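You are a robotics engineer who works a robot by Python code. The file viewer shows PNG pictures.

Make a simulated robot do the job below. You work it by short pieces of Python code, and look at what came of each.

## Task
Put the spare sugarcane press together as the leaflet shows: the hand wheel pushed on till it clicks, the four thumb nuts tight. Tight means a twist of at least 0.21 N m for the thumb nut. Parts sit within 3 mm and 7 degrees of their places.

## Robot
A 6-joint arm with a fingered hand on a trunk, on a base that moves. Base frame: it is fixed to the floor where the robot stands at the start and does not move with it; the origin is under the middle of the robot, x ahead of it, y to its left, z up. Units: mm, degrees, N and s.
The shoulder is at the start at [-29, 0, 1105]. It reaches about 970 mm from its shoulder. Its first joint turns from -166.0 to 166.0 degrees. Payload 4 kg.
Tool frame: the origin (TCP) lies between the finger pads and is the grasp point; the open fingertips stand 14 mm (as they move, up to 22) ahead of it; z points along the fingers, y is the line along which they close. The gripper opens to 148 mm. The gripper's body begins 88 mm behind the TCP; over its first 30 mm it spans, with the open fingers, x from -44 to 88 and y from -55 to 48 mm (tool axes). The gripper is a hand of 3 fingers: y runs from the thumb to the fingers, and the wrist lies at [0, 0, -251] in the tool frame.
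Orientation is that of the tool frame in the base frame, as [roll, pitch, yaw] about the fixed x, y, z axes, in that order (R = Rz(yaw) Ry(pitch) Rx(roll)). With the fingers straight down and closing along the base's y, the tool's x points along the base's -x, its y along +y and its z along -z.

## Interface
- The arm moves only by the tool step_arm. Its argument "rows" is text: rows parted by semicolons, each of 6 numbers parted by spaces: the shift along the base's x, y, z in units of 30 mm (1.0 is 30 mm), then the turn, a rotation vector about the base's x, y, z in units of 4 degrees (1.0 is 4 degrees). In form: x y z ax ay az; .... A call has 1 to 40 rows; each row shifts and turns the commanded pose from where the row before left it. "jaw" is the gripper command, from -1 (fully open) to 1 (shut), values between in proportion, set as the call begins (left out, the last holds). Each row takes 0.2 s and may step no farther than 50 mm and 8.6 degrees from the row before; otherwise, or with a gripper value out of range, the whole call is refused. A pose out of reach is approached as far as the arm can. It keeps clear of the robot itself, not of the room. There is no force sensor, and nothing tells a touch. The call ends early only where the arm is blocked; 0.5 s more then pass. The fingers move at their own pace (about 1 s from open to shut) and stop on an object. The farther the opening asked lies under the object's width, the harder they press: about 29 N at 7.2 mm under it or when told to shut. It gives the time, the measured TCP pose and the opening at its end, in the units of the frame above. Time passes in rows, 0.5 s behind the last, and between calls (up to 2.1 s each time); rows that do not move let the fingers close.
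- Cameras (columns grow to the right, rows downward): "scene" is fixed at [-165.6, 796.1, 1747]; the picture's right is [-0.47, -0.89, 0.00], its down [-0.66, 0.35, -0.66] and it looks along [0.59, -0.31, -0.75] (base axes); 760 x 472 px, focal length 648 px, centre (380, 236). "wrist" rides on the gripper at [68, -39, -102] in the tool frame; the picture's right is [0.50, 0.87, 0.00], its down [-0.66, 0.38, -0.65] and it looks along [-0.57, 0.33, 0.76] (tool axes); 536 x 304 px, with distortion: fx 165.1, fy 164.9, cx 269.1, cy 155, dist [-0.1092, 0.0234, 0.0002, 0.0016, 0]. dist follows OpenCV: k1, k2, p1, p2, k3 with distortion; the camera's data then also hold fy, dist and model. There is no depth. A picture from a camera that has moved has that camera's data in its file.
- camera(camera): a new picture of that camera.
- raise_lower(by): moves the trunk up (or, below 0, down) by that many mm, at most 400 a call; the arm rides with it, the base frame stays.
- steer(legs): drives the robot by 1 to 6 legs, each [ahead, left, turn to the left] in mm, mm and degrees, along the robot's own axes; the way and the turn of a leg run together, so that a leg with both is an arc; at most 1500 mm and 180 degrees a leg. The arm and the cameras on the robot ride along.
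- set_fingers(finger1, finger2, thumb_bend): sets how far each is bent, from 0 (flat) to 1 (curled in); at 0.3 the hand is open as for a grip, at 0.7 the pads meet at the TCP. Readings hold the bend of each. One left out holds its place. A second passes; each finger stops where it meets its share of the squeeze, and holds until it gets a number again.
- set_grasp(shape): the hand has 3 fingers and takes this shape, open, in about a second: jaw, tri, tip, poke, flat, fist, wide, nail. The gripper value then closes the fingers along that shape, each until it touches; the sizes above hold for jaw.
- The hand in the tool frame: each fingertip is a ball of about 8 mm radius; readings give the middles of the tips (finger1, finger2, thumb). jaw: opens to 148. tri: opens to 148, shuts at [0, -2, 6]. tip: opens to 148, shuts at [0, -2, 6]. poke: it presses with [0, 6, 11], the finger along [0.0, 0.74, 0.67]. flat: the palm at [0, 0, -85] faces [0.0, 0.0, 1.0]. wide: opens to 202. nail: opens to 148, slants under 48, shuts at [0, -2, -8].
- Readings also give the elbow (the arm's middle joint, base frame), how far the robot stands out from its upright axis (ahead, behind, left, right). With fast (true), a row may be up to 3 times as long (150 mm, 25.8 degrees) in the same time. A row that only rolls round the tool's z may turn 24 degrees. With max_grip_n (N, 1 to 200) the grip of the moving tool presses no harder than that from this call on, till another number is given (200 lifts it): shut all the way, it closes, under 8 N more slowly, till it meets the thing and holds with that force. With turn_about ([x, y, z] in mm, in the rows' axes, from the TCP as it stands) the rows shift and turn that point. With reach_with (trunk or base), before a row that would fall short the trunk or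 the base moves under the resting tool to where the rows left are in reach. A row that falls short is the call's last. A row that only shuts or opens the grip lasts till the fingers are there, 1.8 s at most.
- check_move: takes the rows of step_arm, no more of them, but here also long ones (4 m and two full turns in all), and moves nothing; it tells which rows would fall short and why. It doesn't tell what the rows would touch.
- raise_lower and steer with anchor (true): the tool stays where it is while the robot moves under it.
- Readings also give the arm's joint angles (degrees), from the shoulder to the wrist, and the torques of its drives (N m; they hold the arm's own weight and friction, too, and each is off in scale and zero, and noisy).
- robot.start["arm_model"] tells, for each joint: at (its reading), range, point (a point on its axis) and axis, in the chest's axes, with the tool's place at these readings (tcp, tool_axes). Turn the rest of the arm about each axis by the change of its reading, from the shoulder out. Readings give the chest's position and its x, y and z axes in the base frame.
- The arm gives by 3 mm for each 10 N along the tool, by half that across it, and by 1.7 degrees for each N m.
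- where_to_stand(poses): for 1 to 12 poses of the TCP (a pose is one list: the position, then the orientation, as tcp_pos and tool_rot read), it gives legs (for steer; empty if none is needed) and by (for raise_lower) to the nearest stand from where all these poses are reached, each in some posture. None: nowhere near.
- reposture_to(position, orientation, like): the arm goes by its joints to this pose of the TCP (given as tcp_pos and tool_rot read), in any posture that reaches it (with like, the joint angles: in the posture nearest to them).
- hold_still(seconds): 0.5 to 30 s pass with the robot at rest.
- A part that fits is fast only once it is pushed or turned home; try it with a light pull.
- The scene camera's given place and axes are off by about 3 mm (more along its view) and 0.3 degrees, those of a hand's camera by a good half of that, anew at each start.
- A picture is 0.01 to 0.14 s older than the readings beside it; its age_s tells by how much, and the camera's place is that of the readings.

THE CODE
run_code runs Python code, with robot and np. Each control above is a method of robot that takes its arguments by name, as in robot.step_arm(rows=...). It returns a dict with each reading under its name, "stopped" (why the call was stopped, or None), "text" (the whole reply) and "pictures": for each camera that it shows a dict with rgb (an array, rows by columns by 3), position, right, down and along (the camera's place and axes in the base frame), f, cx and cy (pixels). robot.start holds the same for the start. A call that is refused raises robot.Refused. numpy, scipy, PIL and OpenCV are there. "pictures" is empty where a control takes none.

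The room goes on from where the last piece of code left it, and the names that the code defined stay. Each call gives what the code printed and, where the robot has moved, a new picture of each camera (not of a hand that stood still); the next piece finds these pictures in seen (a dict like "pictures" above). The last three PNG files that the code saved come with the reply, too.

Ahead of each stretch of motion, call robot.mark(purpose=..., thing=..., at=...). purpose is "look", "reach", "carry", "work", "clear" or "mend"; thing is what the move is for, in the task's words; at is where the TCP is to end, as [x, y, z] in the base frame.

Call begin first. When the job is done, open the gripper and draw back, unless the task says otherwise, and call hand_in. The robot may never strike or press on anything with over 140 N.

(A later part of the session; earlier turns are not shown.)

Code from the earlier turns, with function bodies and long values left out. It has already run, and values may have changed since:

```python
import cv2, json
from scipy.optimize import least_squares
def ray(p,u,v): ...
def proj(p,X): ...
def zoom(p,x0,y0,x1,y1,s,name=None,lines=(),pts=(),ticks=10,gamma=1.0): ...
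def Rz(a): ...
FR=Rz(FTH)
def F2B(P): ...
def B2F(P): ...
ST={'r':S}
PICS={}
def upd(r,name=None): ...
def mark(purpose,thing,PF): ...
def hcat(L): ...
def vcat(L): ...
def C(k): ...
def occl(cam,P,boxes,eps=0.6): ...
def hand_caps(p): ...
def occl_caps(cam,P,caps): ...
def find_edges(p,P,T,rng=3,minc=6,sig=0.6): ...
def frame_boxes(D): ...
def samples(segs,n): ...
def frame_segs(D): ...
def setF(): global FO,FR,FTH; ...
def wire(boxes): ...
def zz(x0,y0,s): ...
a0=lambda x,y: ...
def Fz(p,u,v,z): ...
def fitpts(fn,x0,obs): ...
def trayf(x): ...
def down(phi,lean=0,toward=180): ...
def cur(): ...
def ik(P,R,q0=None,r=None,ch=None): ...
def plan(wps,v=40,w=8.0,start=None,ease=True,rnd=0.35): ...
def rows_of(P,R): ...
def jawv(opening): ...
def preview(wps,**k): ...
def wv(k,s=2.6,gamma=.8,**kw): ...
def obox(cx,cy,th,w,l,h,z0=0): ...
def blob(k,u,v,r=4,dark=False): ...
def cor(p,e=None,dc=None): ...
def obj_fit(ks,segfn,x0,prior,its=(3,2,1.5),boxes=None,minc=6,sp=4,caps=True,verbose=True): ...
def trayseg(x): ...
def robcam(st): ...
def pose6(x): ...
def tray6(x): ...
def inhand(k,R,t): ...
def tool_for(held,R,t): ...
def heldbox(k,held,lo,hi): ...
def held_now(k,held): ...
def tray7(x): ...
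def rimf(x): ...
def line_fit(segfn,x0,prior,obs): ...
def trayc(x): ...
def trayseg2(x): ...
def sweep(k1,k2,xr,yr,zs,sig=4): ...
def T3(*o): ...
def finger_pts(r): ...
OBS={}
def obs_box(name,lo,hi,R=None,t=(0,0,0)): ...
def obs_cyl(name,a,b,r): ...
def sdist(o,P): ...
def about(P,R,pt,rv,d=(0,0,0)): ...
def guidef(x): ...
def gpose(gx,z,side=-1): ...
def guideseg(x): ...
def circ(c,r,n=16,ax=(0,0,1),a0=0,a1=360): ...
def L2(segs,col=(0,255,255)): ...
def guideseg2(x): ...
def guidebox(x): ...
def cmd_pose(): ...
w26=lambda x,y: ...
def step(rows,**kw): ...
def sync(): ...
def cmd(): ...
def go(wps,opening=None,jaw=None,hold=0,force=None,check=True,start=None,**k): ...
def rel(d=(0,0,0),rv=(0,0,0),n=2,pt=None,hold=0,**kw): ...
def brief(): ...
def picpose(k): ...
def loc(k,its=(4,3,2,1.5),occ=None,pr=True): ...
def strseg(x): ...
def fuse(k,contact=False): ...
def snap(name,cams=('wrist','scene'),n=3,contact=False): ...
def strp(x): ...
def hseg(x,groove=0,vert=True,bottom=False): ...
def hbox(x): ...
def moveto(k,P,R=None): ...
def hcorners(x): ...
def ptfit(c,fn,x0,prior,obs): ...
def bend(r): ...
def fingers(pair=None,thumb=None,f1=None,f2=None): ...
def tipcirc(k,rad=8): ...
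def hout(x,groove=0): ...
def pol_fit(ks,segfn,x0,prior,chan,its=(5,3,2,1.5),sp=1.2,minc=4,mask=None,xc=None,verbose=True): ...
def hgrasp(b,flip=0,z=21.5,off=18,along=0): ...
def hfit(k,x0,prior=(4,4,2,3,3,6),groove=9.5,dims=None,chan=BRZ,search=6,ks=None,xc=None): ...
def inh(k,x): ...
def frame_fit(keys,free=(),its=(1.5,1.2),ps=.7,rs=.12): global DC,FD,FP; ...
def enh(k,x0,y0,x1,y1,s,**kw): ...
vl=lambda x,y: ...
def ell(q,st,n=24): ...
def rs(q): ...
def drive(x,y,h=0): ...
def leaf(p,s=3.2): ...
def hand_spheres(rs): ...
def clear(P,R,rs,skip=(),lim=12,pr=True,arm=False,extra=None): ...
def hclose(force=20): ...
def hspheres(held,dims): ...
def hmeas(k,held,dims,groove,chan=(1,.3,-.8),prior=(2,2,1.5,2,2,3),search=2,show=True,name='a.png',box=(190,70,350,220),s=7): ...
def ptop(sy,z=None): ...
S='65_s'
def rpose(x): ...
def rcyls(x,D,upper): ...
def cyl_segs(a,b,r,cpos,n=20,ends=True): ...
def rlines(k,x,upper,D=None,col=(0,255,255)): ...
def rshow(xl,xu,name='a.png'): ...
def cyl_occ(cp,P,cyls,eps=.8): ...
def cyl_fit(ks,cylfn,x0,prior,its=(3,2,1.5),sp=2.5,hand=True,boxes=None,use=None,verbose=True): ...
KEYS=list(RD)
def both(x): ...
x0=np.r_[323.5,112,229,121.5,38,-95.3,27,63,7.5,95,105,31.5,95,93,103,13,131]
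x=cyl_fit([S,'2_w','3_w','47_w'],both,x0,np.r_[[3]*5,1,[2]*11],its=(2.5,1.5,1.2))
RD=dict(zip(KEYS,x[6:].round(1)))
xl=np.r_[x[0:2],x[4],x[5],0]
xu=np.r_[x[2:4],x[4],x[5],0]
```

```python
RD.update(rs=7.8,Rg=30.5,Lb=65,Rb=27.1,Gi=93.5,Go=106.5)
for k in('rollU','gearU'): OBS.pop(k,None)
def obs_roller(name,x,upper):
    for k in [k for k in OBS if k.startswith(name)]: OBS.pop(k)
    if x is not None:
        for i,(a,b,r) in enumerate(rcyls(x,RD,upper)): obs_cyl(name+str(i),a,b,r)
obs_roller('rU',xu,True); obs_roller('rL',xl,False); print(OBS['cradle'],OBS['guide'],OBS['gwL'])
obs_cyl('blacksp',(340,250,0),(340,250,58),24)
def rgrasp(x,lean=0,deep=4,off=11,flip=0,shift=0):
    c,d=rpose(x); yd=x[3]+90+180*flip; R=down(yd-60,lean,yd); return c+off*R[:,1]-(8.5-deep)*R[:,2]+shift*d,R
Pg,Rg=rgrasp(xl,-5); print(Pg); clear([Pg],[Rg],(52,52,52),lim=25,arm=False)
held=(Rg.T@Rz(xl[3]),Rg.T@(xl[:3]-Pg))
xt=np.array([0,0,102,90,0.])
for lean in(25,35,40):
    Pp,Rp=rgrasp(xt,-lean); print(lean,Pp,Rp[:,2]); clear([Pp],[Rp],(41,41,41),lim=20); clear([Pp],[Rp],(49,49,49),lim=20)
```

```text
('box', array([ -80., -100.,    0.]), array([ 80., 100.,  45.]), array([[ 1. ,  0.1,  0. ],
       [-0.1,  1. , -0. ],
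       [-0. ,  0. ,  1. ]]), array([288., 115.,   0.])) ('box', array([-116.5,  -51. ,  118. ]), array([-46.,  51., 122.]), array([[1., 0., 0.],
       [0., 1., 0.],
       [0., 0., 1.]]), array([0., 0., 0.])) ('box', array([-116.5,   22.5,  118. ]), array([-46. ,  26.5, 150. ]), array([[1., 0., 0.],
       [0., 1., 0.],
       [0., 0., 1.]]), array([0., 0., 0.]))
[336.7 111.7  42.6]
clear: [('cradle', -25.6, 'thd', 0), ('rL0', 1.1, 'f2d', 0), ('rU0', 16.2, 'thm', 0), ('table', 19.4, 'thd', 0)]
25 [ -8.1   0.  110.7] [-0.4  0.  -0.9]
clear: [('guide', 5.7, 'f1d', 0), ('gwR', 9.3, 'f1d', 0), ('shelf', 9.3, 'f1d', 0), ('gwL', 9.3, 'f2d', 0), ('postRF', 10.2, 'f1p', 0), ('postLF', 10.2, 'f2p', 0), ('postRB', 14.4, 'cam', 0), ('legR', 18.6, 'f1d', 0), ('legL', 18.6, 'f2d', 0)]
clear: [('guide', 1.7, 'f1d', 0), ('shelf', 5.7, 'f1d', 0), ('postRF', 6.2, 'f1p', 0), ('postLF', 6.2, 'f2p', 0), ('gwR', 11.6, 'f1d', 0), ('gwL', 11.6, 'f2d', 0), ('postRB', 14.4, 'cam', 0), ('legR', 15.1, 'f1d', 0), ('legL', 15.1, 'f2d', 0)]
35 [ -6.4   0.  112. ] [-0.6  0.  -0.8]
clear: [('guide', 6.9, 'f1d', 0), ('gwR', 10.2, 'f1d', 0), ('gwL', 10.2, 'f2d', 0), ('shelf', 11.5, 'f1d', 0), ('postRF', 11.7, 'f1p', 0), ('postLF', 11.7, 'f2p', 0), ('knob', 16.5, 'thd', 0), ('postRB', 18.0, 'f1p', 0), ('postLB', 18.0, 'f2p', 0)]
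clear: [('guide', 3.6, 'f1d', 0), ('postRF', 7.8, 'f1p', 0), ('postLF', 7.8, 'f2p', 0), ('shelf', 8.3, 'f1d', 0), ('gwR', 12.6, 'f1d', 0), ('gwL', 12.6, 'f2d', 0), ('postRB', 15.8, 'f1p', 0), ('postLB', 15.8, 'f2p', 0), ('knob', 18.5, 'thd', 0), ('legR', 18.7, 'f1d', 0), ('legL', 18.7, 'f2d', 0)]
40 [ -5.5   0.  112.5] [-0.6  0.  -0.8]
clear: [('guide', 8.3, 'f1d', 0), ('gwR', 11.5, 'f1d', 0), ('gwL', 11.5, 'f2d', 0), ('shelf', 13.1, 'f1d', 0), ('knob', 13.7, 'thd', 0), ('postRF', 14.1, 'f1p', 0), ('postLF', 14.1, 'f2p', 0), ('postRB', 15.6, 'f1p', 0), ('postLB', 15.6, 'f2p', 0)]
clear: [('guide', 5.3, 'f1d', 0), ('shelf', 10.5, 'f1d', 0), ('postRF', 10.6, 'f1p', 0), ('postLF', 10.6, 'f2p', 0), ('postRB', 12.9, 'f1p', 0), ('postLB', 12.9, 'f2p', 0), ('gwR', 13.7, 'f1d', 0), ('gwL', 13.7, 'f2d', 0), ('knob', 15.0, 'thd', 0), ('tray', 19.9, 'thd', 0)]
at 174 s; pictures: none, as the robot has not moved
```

```python
mark('reach','lower roller',Pg)
Rg=rgrasp(xl,-3)[1]
wps=[((30,-84,300),down(-140)),((215,-60,320),down(-75))]
P,R=plan(wps,start=cmd()); clear(P,R,(45,45,45),lim=25,arm=True)
go(wps,opening=92,v=40,w=8)
drive(-290,-105); brief()
snap('66'); loc('66_w')
zoom(C('66_w'),150,20,400,220,5,'a.png',gamma=.8,lines=rlines('66_w',xl,False)+rlines('66_w',xu,True))
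```

```text
clear: [('studRF', 24.3, 'f2d', 0)]
t 179.3 stop None tcpF [208.7 102.  319.1] rot [180.0, 0.0, 97.9] w 91.1 bend [0.46, 0.45, 0.45] 
 tips [[46.2, 26.6, 6.0], [-46.4, 27.2, 5.8], [0.2, -54.4, 6.1]] 
 q [-23.2, 23.6, 0.0, 77.1, -3.6, 71.4, 38.8] tq [-1.4, -17.57, 0.16, -7.52, 0.05, 0.12, 0.04] 
 robotF [-287.3 -112.5] 0.3 chestF [-348.  -109.1  349.6] [-256.0, 61.0] [562.0, 290.0, 333.0, 260.0]
t 179.3 tcp [208.7 102.  319.1] -cmd [ 0.2  0.3 -0.9] [0. 0. 0.] phi -74.5 tilt [ 0. -0.] w 91.1 
  tq [-1.4, -17.57, 0.16, -7.52, 0.05, 0.12, 0.04] tips [[46.2, 26.6, 6.0], [-46.4, 27.2, 5.8], [0.2, -54.4, 6.1]]
loc 66_w 477 0.44 e [-0.04, 0.08, 0.17, 0.06, -0.05, -0.07] tcp [210.  102.6 318.7] -meas [ 1.3  0.6 -0.4] -cmd [ 1.5  0.9 -1.3]
at 179 s; pictures: scene, wrist, a.png
```

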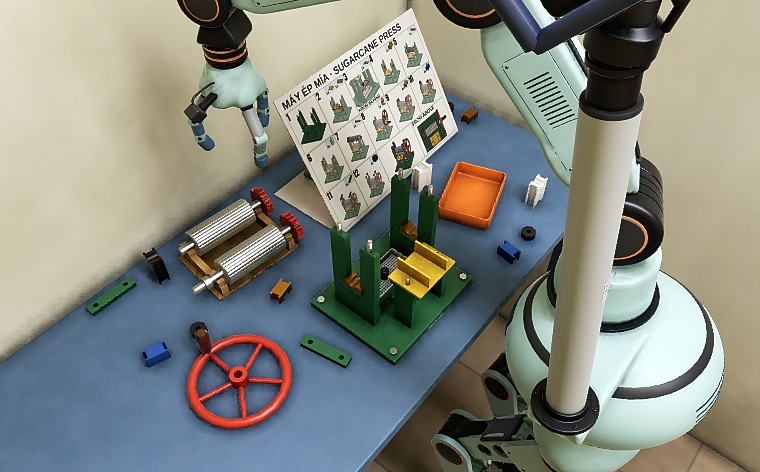

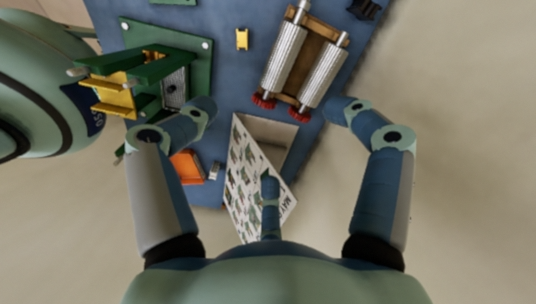

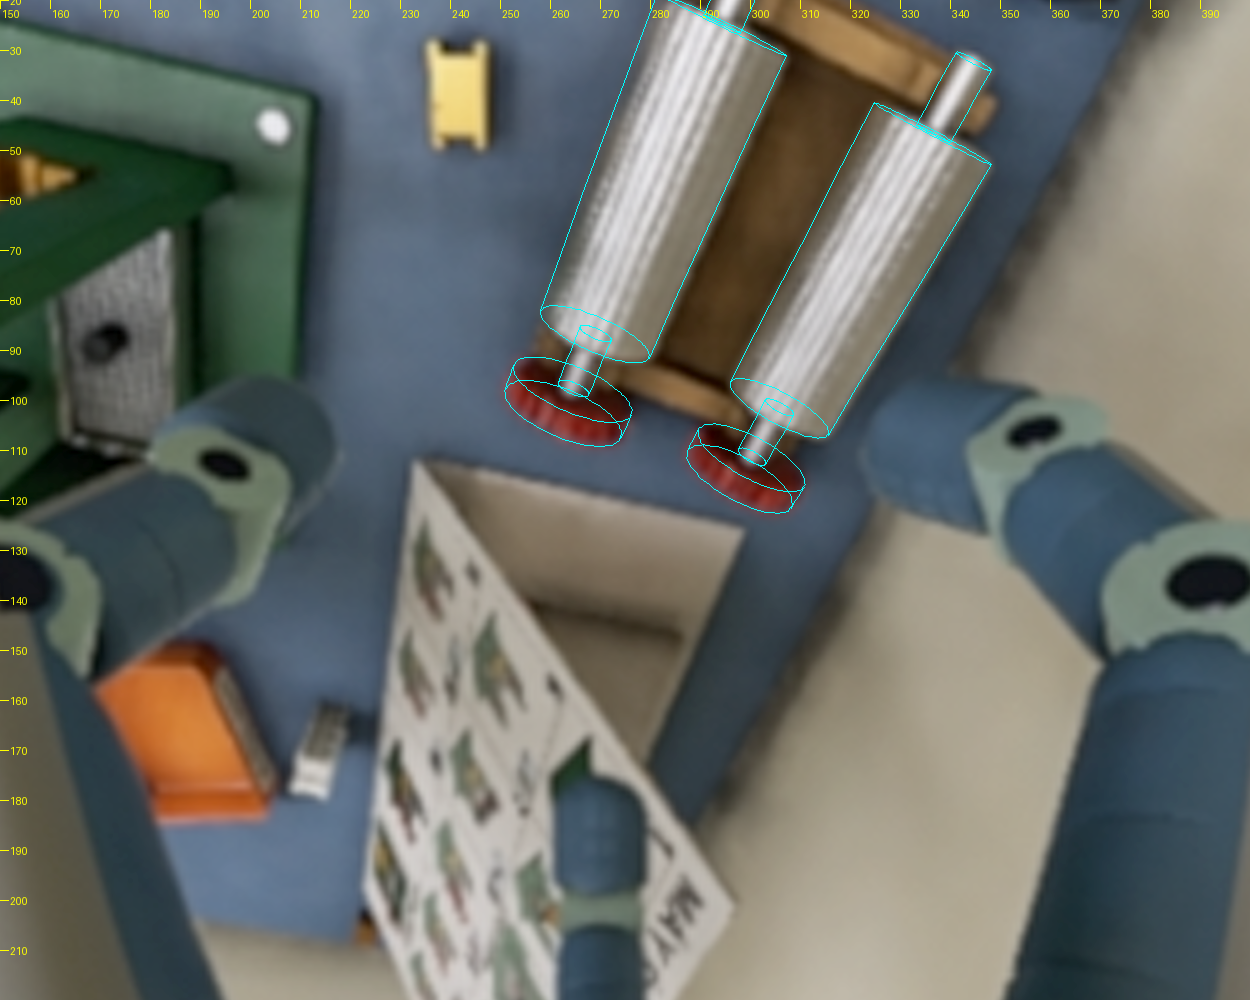

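```python
x=cyl_fit([S,'66_w','3_w'],lambda x:rcyls(np.r_[x,0],RD,False),xl[:4],[2,2,2,1],its=(1.5,1.2),use=(0,2)); xl=np.r_[x,0]
Pg,Rg=rgrasp(xl,-2,deep=6,off=12)
wps=[(Pg+[-8,0,110],Rg),(Pg+[0,0,55],Rg,30),(Pg,Rg,16)]
P,R=plan(wps,start=cmd()); clear(P,R,(58,58,58),lim=15,skip=('cradle',),arm=True); preview(wps,start=cmd())
go(wps,opening=100,v=40); brief()
snap('67',cams=('wrist',))
x=cyl_fit(['67_w'],lambda x:rcyls(np.r_[x,0],RD,False),xl[:4],[2,2,2,1],its=(3,2,1.5),use=(0,2)); print(picpose('67_w')[1].T@(x[:3]-picpose('67_w')[0]))
wv('67_w',name='a.png',lines=rlines('67_w',np.r_[x,0],False)+rlines('67_w',xu,True))
```

```text
fit [326.78 113.    36.37 -96.28] [(282, 0.13), (254, 0.2), (264, 0.31)]
clear: [('rL0', 5.4, 'f2d', 13), ('rU0', 12.0, 'thd', 13)]
13 rows; qmin [-23.1  23.5   0.   48.8  -4.2  58.3  27. ] qmax [-18.6  63.1   0.   77.1  -3.5  71.5  38.8] end [-18.6  63.1   0.   48.8  -4.2  58.3  27. ] err 0.0
t 182.2 tcp [338.2 112.5  38.5] -cmd [-0.5  0.8 -0.8] [-0.1  0.   0.1] phi -66.2 tilt [ 2.  -0.3] w 97.5 
  tq [-1.56, -24.91, 0.16, -6.67, 0.08, -0.05, 0.04] tips [[50.8, 29.0, 6.5], [-49.7, 29.4, 5.4], [0.1, -58.0, 6.1]]
fit [328.72 111.98  30.01 -96.29] [(191, 0.42)]
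[ -1.4 -10.6   8.2]
at 182 s; pictures: scene, wrist, a.png
```

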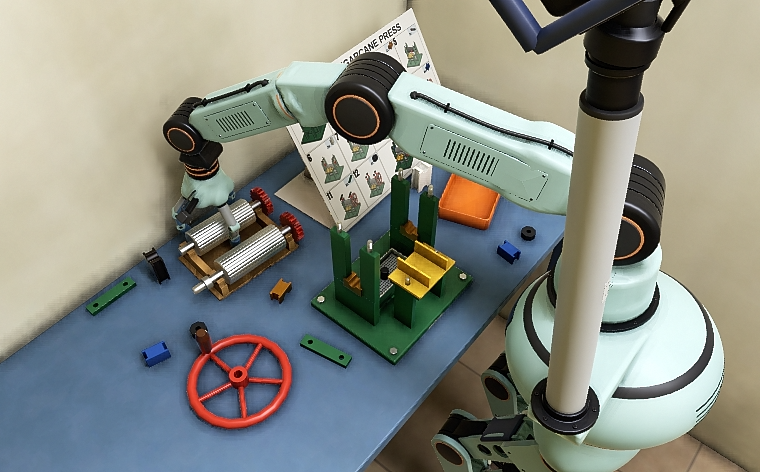

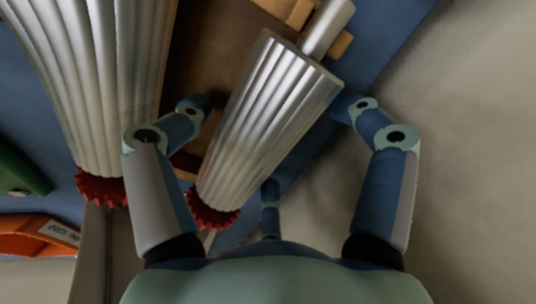

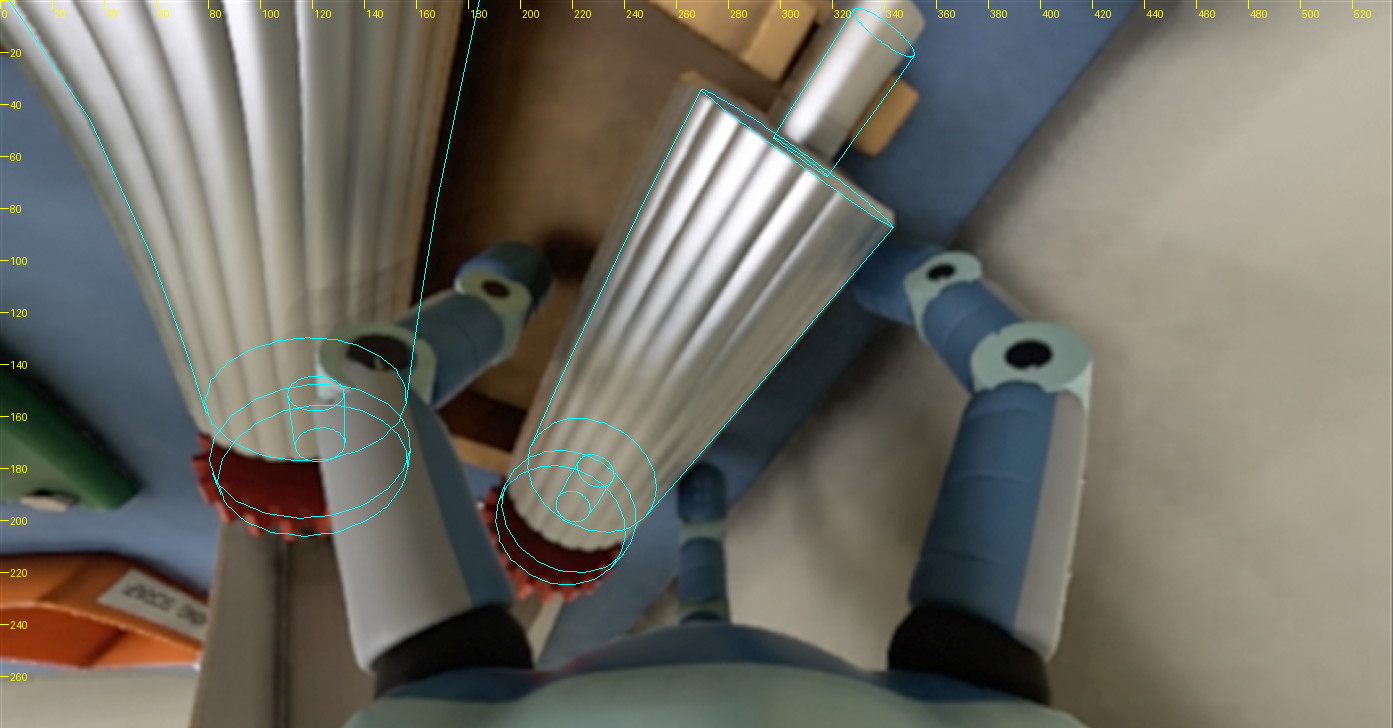

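```python
hcat([zoom(C('67_w'),245,0,365,110,7,gamma=.6),zoom(C('67_w'),175,150,265,240,8.5,gamma=.6)]).save('a.png')
```

```text
at 182 s; pictures: a.png
```

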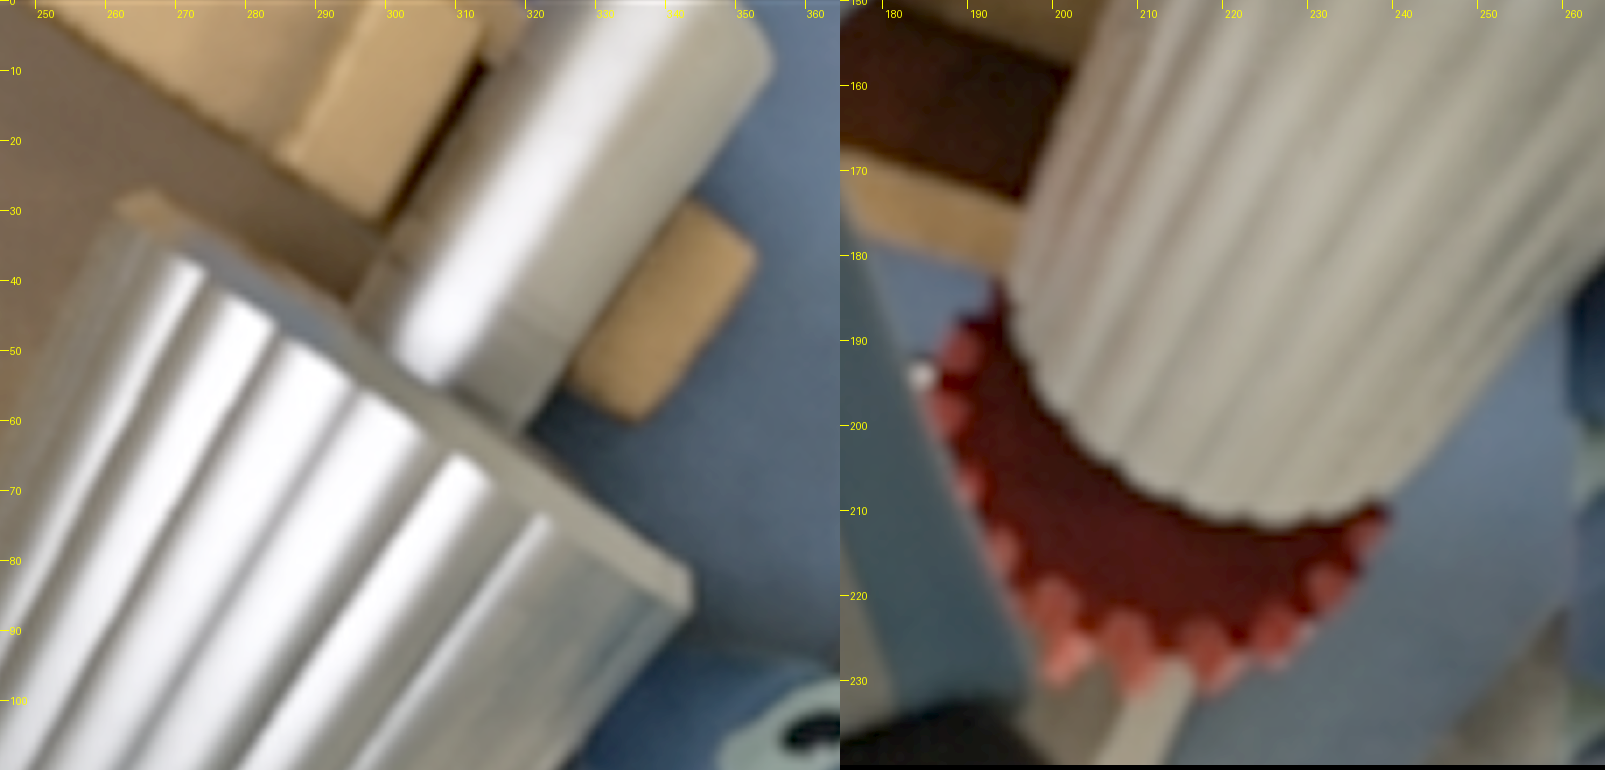

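```python
def man_fit(cylfn,x0,prior,obs):
    """obs: (k, cyl index, 's'|'a'|'b', [pixels])"""
    O=[]
    for k,i,ty,px in obs:
        c=C(k)
        for uv in px: O.append((B2F(c['position']),FR.T@ray(c,*uv),c['f'],i,ty))
    def f(x):
        L=cylfn(x); o=[]
        for p,v,fl,i,ty in O:
            v=v/np.linalg.norm(v); a,b,r=L[i]; d=(b-a)/np.linalg.norm(b-a)
            if ty=='s':
                n=np.cross(v,d); nn=np.linalg.norm(n); n/=nn; t=np.cross(a-p,d)@n/nn; o.append((abs((a-p)@n)-r)/t*fl)
            else:
                Q=circ(a if ty=='a' else b,r,360,ax=d)-p; t=Q@v; e=(Q-np.outer(t,v))/t[:,None]*fl; j=np.linalg.norm(e,axis=1)[:-1].argmin()
                T=e[j+1]-e[j-1 if j else -2]; nrm=np.cross(v,T); o.append(e[j]@nrm/np.linalg.norm(nrm))
        return np.r_[np.array(o)/.5,(x-x0)/prior]
    r=least_squares(f,np.array(x0,float),x_scale='jac',diff_step=None)
    with np.printoptions(precision=2): print('fit',r.x); print((r.fun[:len(O)]*.5).round(1))
    return r.x
k='67_w'
obs=[(k,0,'s',[(260.5,30),(248,56),(200,165),(196.5,175),(343,88),(328,107),(262,183),(246,200)]),(k,0,'a',[(283,45),(296,55),(305,62),(322,73.5),(280,34.5),(295,44),(325,67),(340,80)]),(k,0,'b',[(200,198.5),(210,207),(226,212),(234,210.5)]),(k,3,'s',[(348,19),(335,38),(322,58),(298,38),(312,13)]),(k,3,'b',[(352,3)]),(k,2,'b',[(200,230),(210,232),(218,231.5),(228,228)])]
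def fn(x): return rcyls(np.r_[x[:4],0],dict(RD,Rb=x[4],Lb=x[5],rs=x[6],Se=x[7],Rg=x[8]),False)
x=man_fit(fn,np.r_[xl[:4],27.1,65,7.8,93.5,31],[2,2,1,1,1,1,1,2,2],obs); print(picpose(k)[0],picpose(k)[1].T@(x[:3]-picpose(k)[0]))
```

```text
fit [323.62 112.79  37.42 -96.13  27.79  65.82   8.33  95.45  32.23]
[-0.6 -0.5  0.4  0.1  0.1  0.8 -0.1 -1.1  0.5  1.   1.4  1.2  2.   2.3  1.4  0.9  0.1 -0.1  0.4  0.1 -0.6 -0.4  0.4 -0.   0.7  0.1  0.1 -0.2 -0.2
  0.4]
[339.1 112.3  38.6] [ -1.2 -15.5   0.6]
at 182 s; pictures: none, as the robot has not moved
```

```python
RD.update(Rb=27.6,Lb=65.3,rs=8.0,Se=95,Rg=32); xl=np.r_[x[:4],0]
R=cmd()[1]; rel(-3.7*R[:,1]-1.0*R[:,0]+[0,0,1],n=1)
step(['0 0 0 0 0 0'],jaw=1,max_grip_n=200); brief()
snap('68',cams=('wrist',),contact=True)
mark('carry','lower roller',(-6,0,112))
rel((0,0,22),n=3); brief()
snap('69',cams=('wrist',))
vcat([zoom(C(k),140,0,420,240,3.5,gamma=.7) for k in('68_w','69_w')]).save('a.png')
```

```text
t 184.7 tcp [336.2 109.8  38.9] -cmd [ 1.4 -1.3 -1.3] [-0.1 -0.1  0.1] phi -66.2 tilt [ 2.1 -0.3] w 67.3 
  tq [-2.24, -23.61, 0.1, -6.55, 0.3, 0.52, -0.01] tips [[31.6, 18.8, 6.1], [-32.1, 20.6, 5.8], [-0.1, -46.3, 5.2]]
t 185.8 tcp [335.7 109.9  61.1] -cmd [ 0.9 -1.2 -1. ] [-0.1 -0.1  0.2] phi -66.1 tilt [ 2.1 -0.3] w 62.9 
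  tq [-2.89, -22.82, 0.17, -6.27, 0.51, 0.53, 0.12] tips [[34.1, 20.0, 6.6], [-22.8, 17.3, 6.4], [-0.6, -47.4, 6.2]]
at 186 s; pictures: scene, wrist, a.png
```

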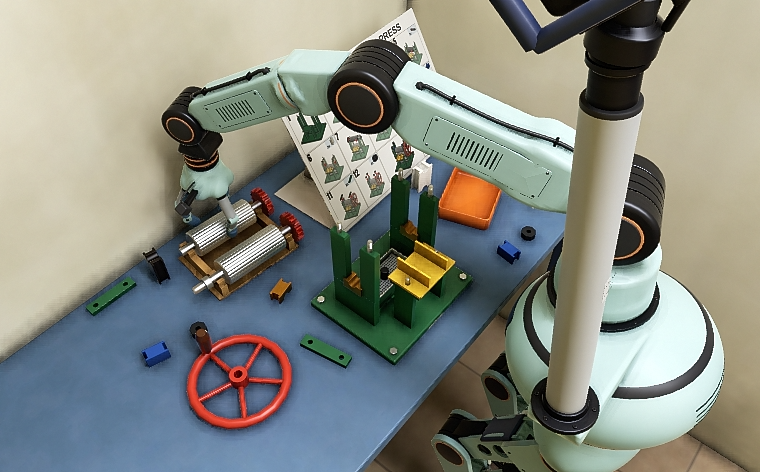

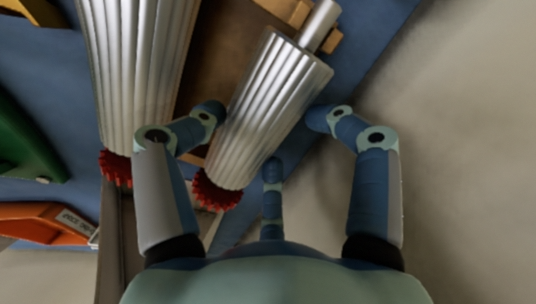

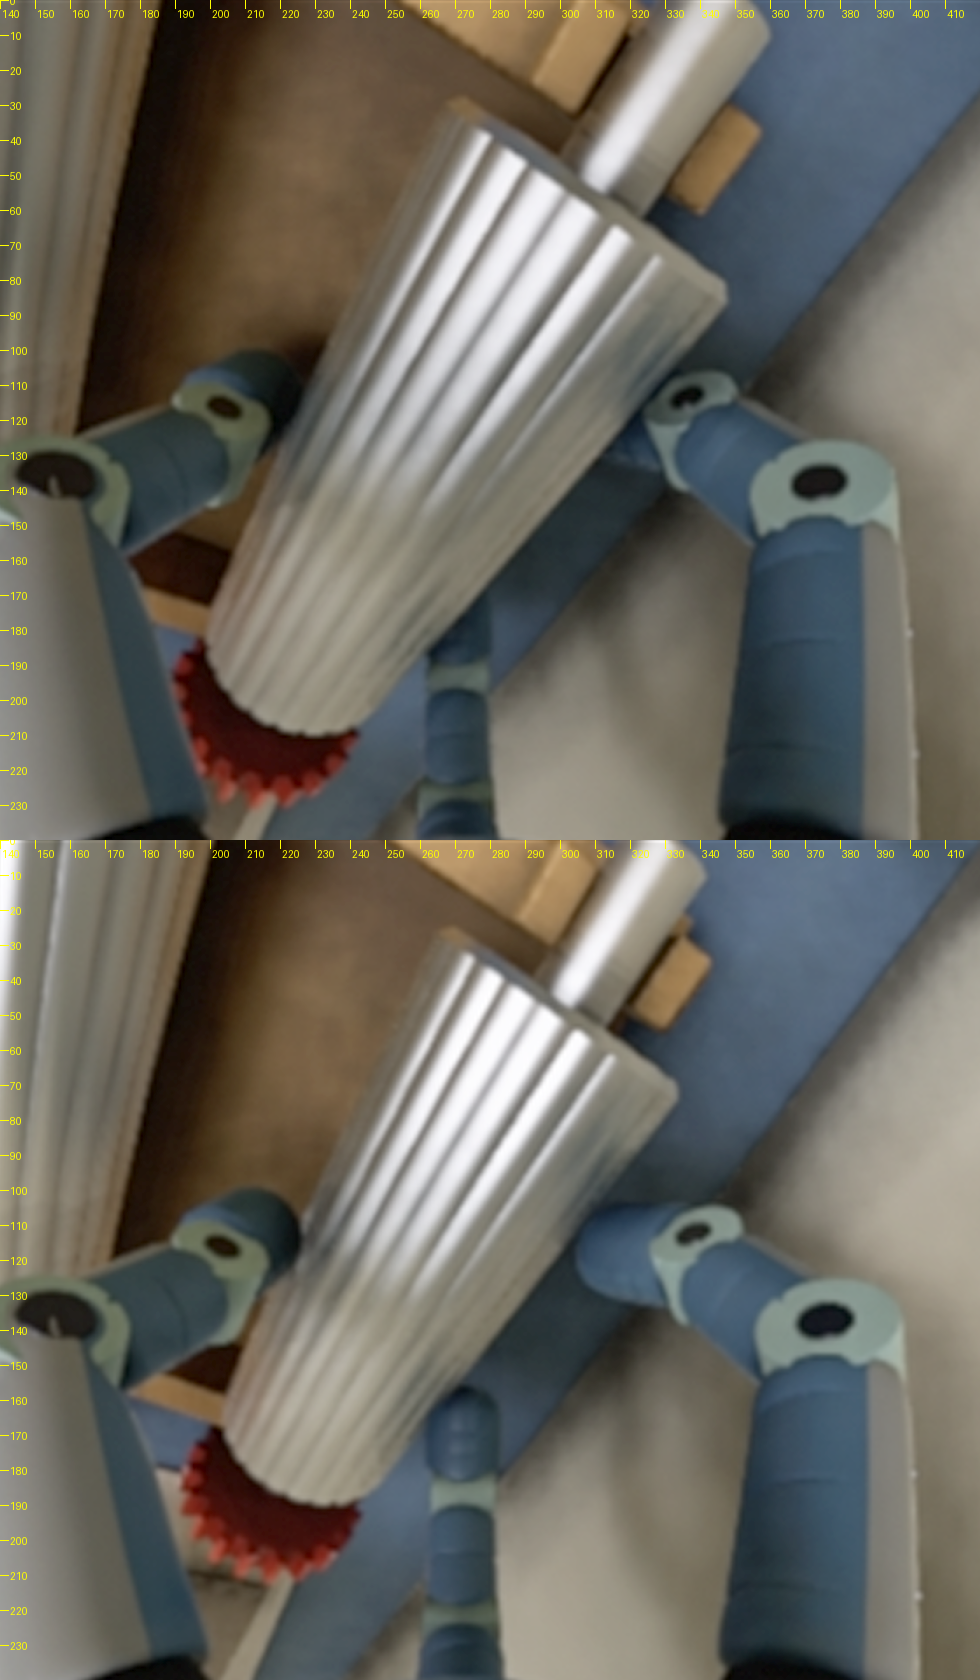

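```python
snap('69')
print(ST['r']['text'])
for k in('68_w','69_w'):
    print(picpose(k)[0])
hcat([zoom(C(k),170,0,370,230,4,gamma=.7,lines=rlines(k,xl,False)) for k in('68_w','69_w')]).save('a.png')
zoom(C('69_s'),165,165,315,310,7,'b.png',gamma=.8,lines=rlines('69_s',xl,False))
```

```text
t: 185.8
tcp_pos: [745.0, 668.7, 820.1]
tool_rot: [177.9, 0.1, 106.3]
grip_width: 62.9
shape: jaw
bend: [0.53, 0.59, 0.49]
fingertips: [[34.1, 20.0, 6.6], [-22.8, 17.3, 6.4], [-0.6, -47.4, 6.2]]
joint angles: [-18.8, 60.1, 0.0, 51.2, -4.3, 58.6, 27.1]
joint torques: [-2.89, -22.82, 0.17, -6.27, 0.51, 0.53, 0.12]
elbow: [498.3, 452.5, 1208.7]
joints allow a turn about the tool's z of: [140.0, -200.0]
trunk travel left (down, up): [-256.0, 61.0]
robot x, y, heading: [253.7, 225.9, 22.7]
stands out: [675.0, 290.0, 332.0, 260.0]
chest position: [196.7, 205.4, 1108.6]
chest axes: [[0.9125, 0.3807, -0.1497], [-0.3851, 0.9229, 0.0001], [0.1382, 0.0576, 0.9887]]
[336.5 110.5  39.8]
[336.  110.9  61.1]
at 186 s; pictures: a.png, b.png
```

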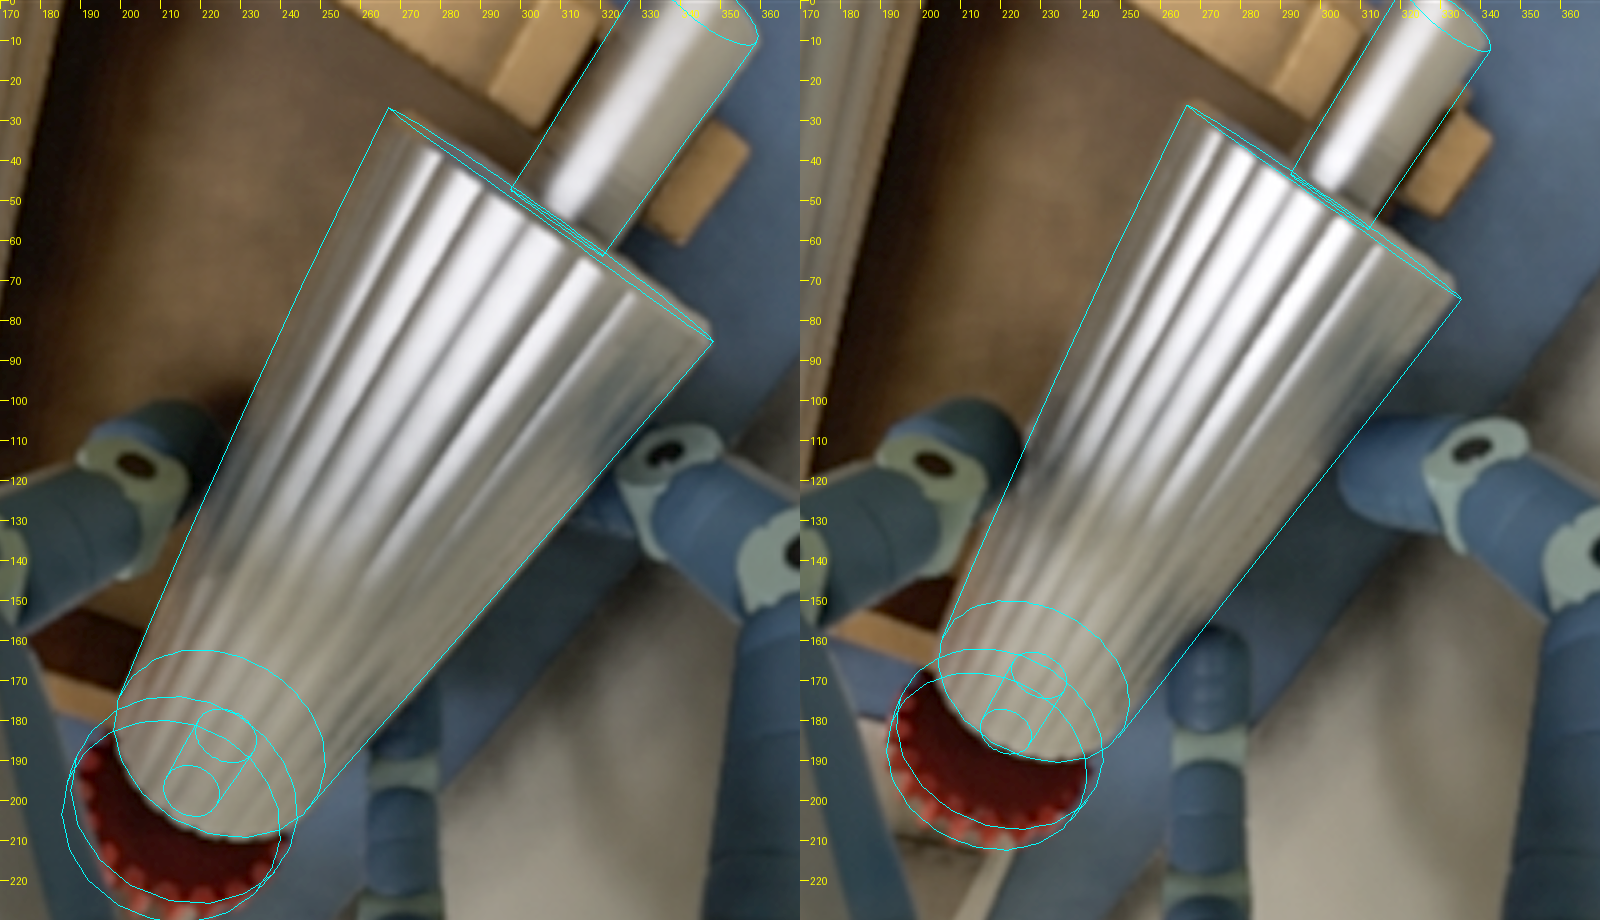

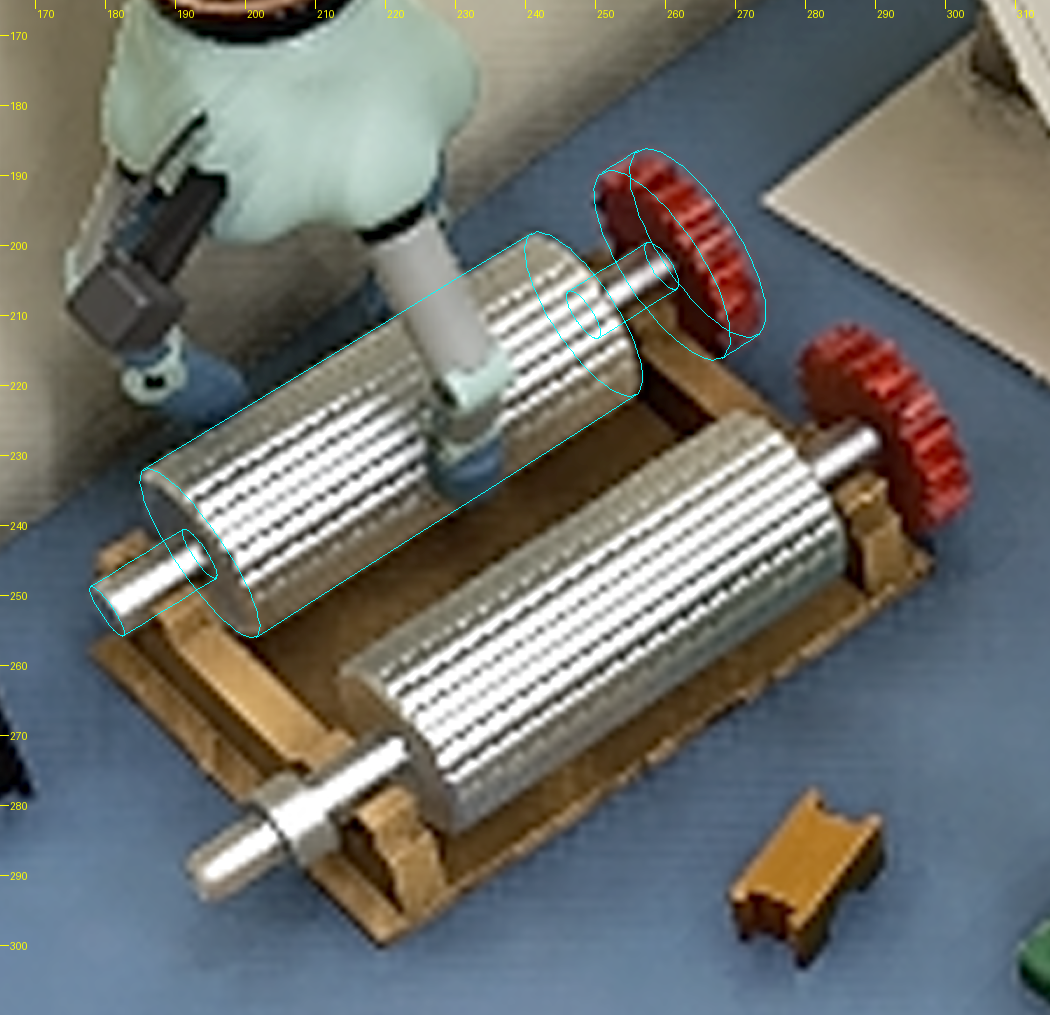

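```python
mark('mend','lower roller',(343,111,36))
step(['0 0 0 0 0 0'],jaw=jawv(100),max_grip_n=200)
P0,R0=cmd(); Pv,Rv=picpose('69_w')
tgt=xl[:3]+19*Rv[:,1]+1.5*Rv[:,2]+4*rpose(xl)[1]; print(tgt)
Pc=moveto('69_w',tgt)[0]
fingers(pair=46,thumb=68)
go([(Pc+[0,0,14],R0),(Pc,R0)],v=10,rnd=.2); brief()
fingers(pair=29,thumb=56); brief()
t0=ST['r']['t']; step(['0 0 0 0 0 0'],jaw=jawv(38)); brief()
snap('70',cams=('wrist',),contact=True)
zoom(C('70_w'),140,0,420,240,3.5,'a.png',gamma=.7,lines=rlines('70_w',xl,False))
```

```text
[342.1 106.8  36.6]
t 189.1 tcp [340.2 107.   39.3] -cmd [-0.7 -0.1  1.7] [-0.  -0.   0.1] phi -66.2 tilt [ 2.  -0.2] w 87.0 
  tq [-1.75, -24.7, 0.15, -6.64, 0.12, -0.05, 0.04] tips [[41.1, 23.2, 5.3], [-41.0, 22.6, 5.5], [-0.2, -70.1, 6.5]]
t 190.0 tcp [340.2 107.2  39.4] -cmd [-0.8  0.2  1.8] [-0.1  0.   0.1] phi -66.2 tilt [ 2.  -0.3] w 60.5 
  tq [-1.58, -24.6, 0.24, -6.94, 0.1, 0.04, 0.03] tips [[26.0, 14.8, 5.8], [-26.1, 14.5, 6.1], [0.2, -55.8, 5.2]]
t 191.1 tcp [341.6 107.1  35. ] -cmd [ 0.6  0.  -2.6] [-0.1 -0.1  0.2] phi -66.1 tilt [ 2.1 -0.3] w 53.8 
  tq [-1.96, -31.08, 0.18, -9.91, -0.03, -0.15, 0.07] tips [[6.5, 12.2, -0.8], [-5.8, 12.3, -0.9], [0.0, -48.6, 5.8]]
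at 191 s; pictures: scene, wrist, a.png
```

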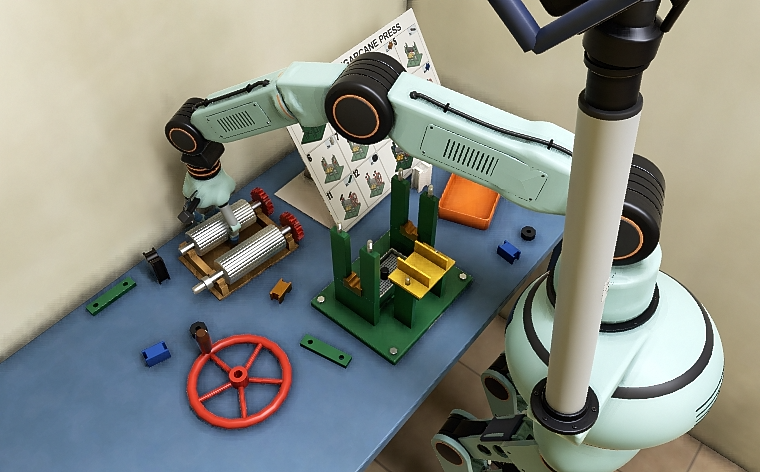

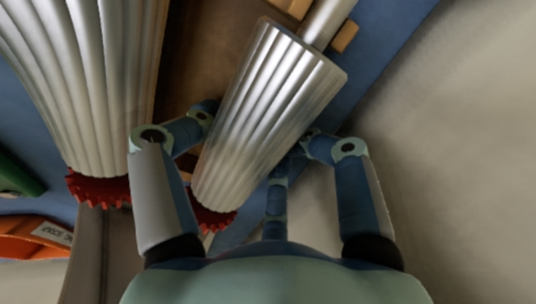

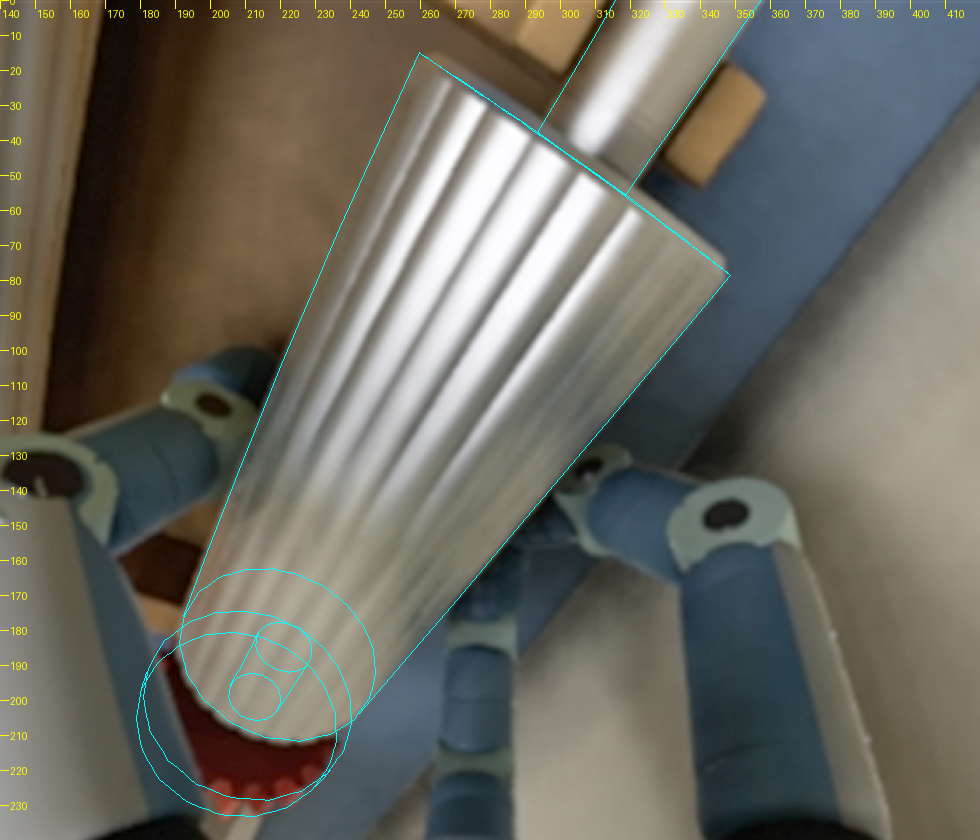

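```python
mark('carry','lower roller',(-6,0,112))
rel((0,0,15),n=3); brief()
snap('71',contact=True)
hcat([zoom(C(k),160,0,370,240,3.6,gamma=.7,lines=rlines(k,xl,False)) for k in('70_w','71_w')]).save('a.png')
zoom(C('71_s'),165,165,315,310,7,'b.png',gamma=.8,lines=rlines('71_s',xl,False))
```

```text
t 192.7 tcp [340.5 108.   52.8] -cmd [-0.4  1.   0.2] [ 0.1 -0.1  0.1] phi -66.2 tilt [ 2.1 -0.1] w 52.8 
  tq [-1.96, -32.88, 0.18, -10.75, 0.16, 0.18, -0.01] tips [[5.7, 11.6, 0.6], [-5.9, 11.8, 0.8], [0.0, -48.6, 5.8]]
at 193 s; pictures: scene, wrist, a.png, b.png
```

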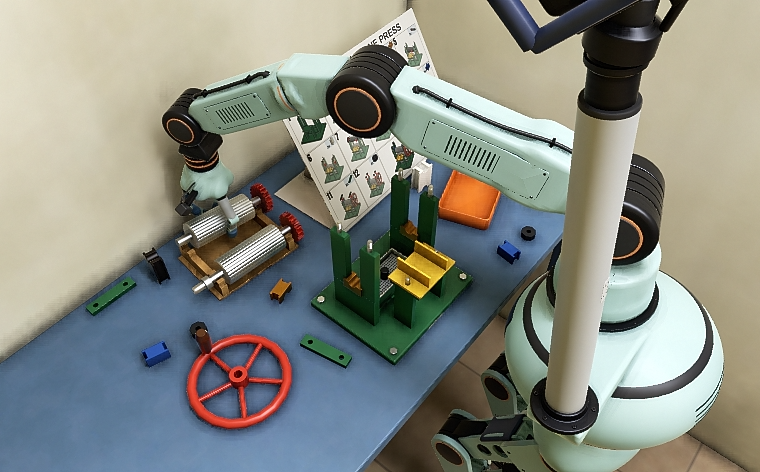

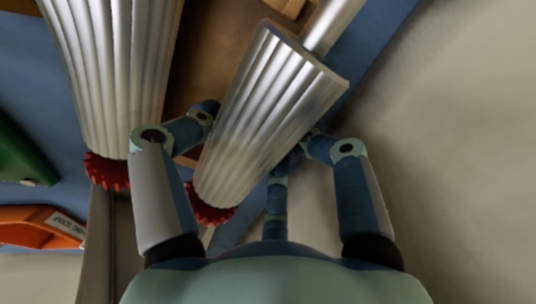

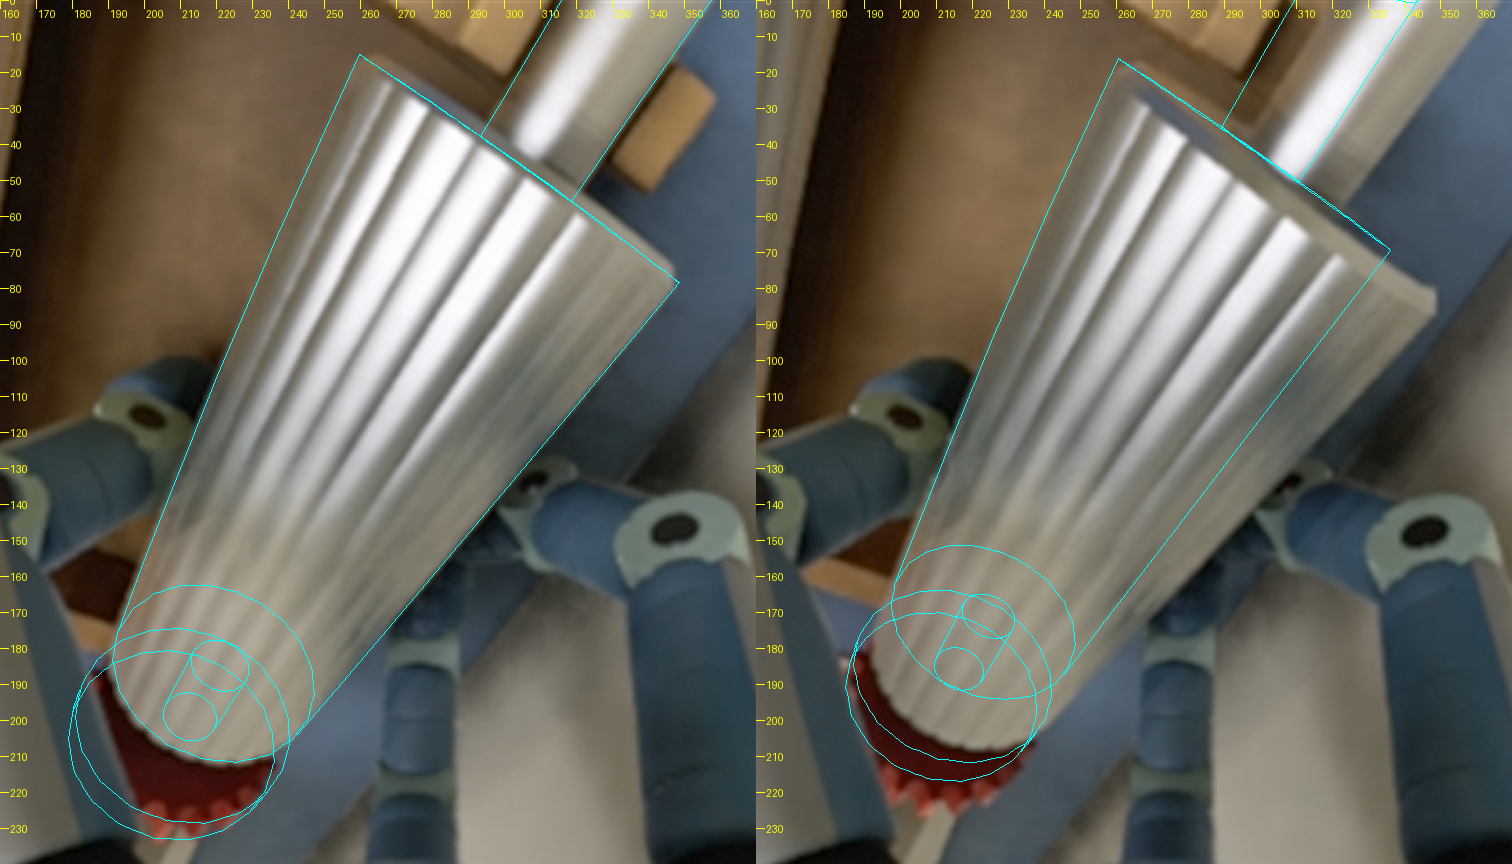

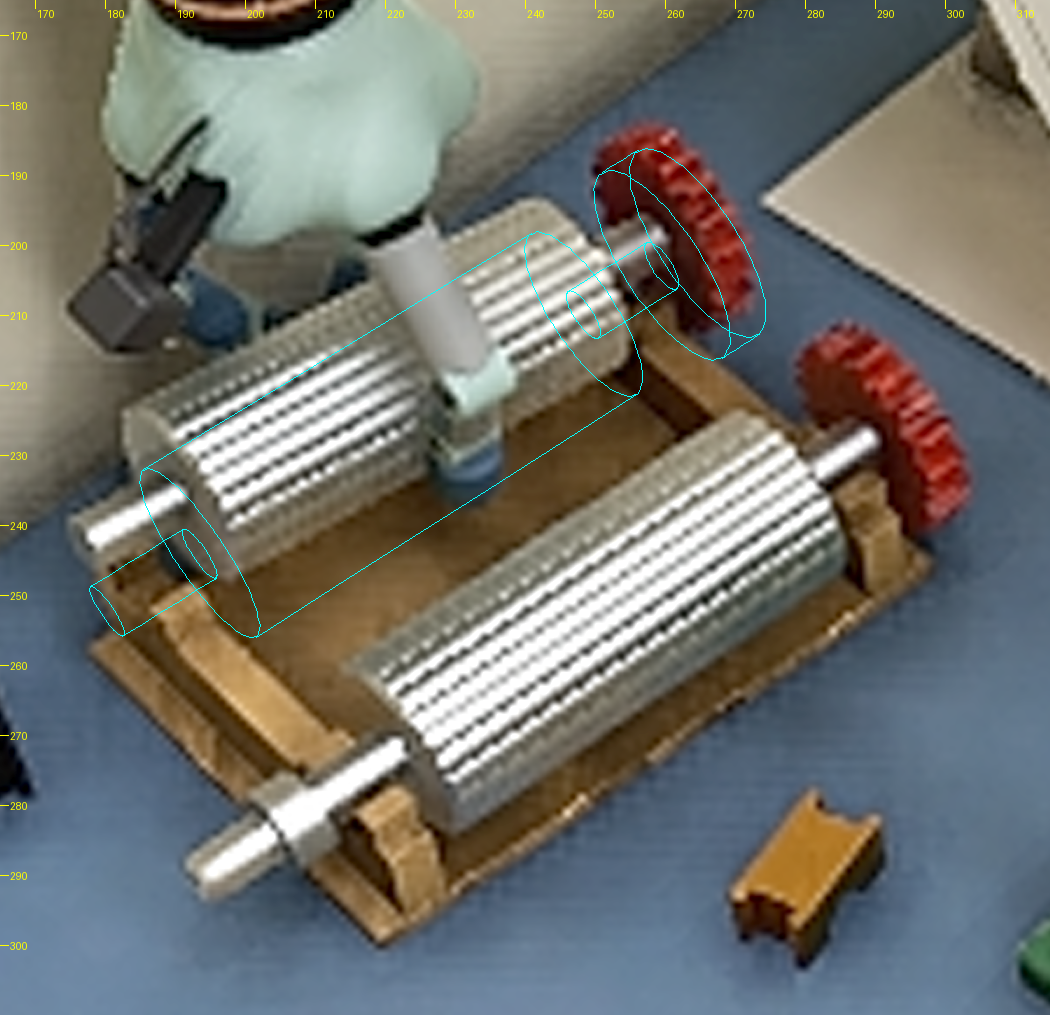

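```python
upd(robot.hold_still(seconds=3)); brief()
snap('72',contact=True)
def flow(k1,k2,boxes):
    a=cv2.cvtColor(PICS[k1]['rgb'],cv2.COLOR_RGB2GRAY).astype(np.float32); b=cv2.cvtColor(PICS[k2]['rgb'],cv2.COLOR_RGB2GRAY).astype(np.float32); o=[]
    for x0,y0,x1,y1 in boxes:
        W=np.eye(2,3,dtype=np.float32); W[:,2]=(x0,y0)
        try: cc,W=cv2.findTransformECC(a[y0:y1,x0:x1],b,W,cv2.MOTION_TRANSLATION,(3,100,1e-5),None,1); o.append((round(float(W[0,2]-x0),2),round(float(W[1,2]-y0),2),round(cc,3)))
        except Exception as e: o.append(None)
    print(o)
flow('71_w','72_w',[(265,25,330,80),(195,195,238,228)])
hcat([zoom(C('72_w'),245,0,365,110,7,gamma=.6),zoom(C('72_w'),175,150,265,240,8.5,gamma=.6)]).save('a.png')
```

```text
t 195.7 tcp [340.6 108.1  52.7] -cmd [-0.4  1.1  0.1] [ 0.1 -0.   0.1] phi -66.2 tilt [ 2.  -0.1] w 52.8 
  tq [-2.05, -32.91, 0.13, -10.96, 0.12, 0.17, 0.03] tips [[5.7, 11.6, 0.6], [-5.9, 11.8, 0.8], [0.0, -48.6, 5.8]]
[(-0.07, 0.18, 1.0), (0.03, -0.15, 0.998)]
at 196 s; pictures: scene, wrist, a.png
```

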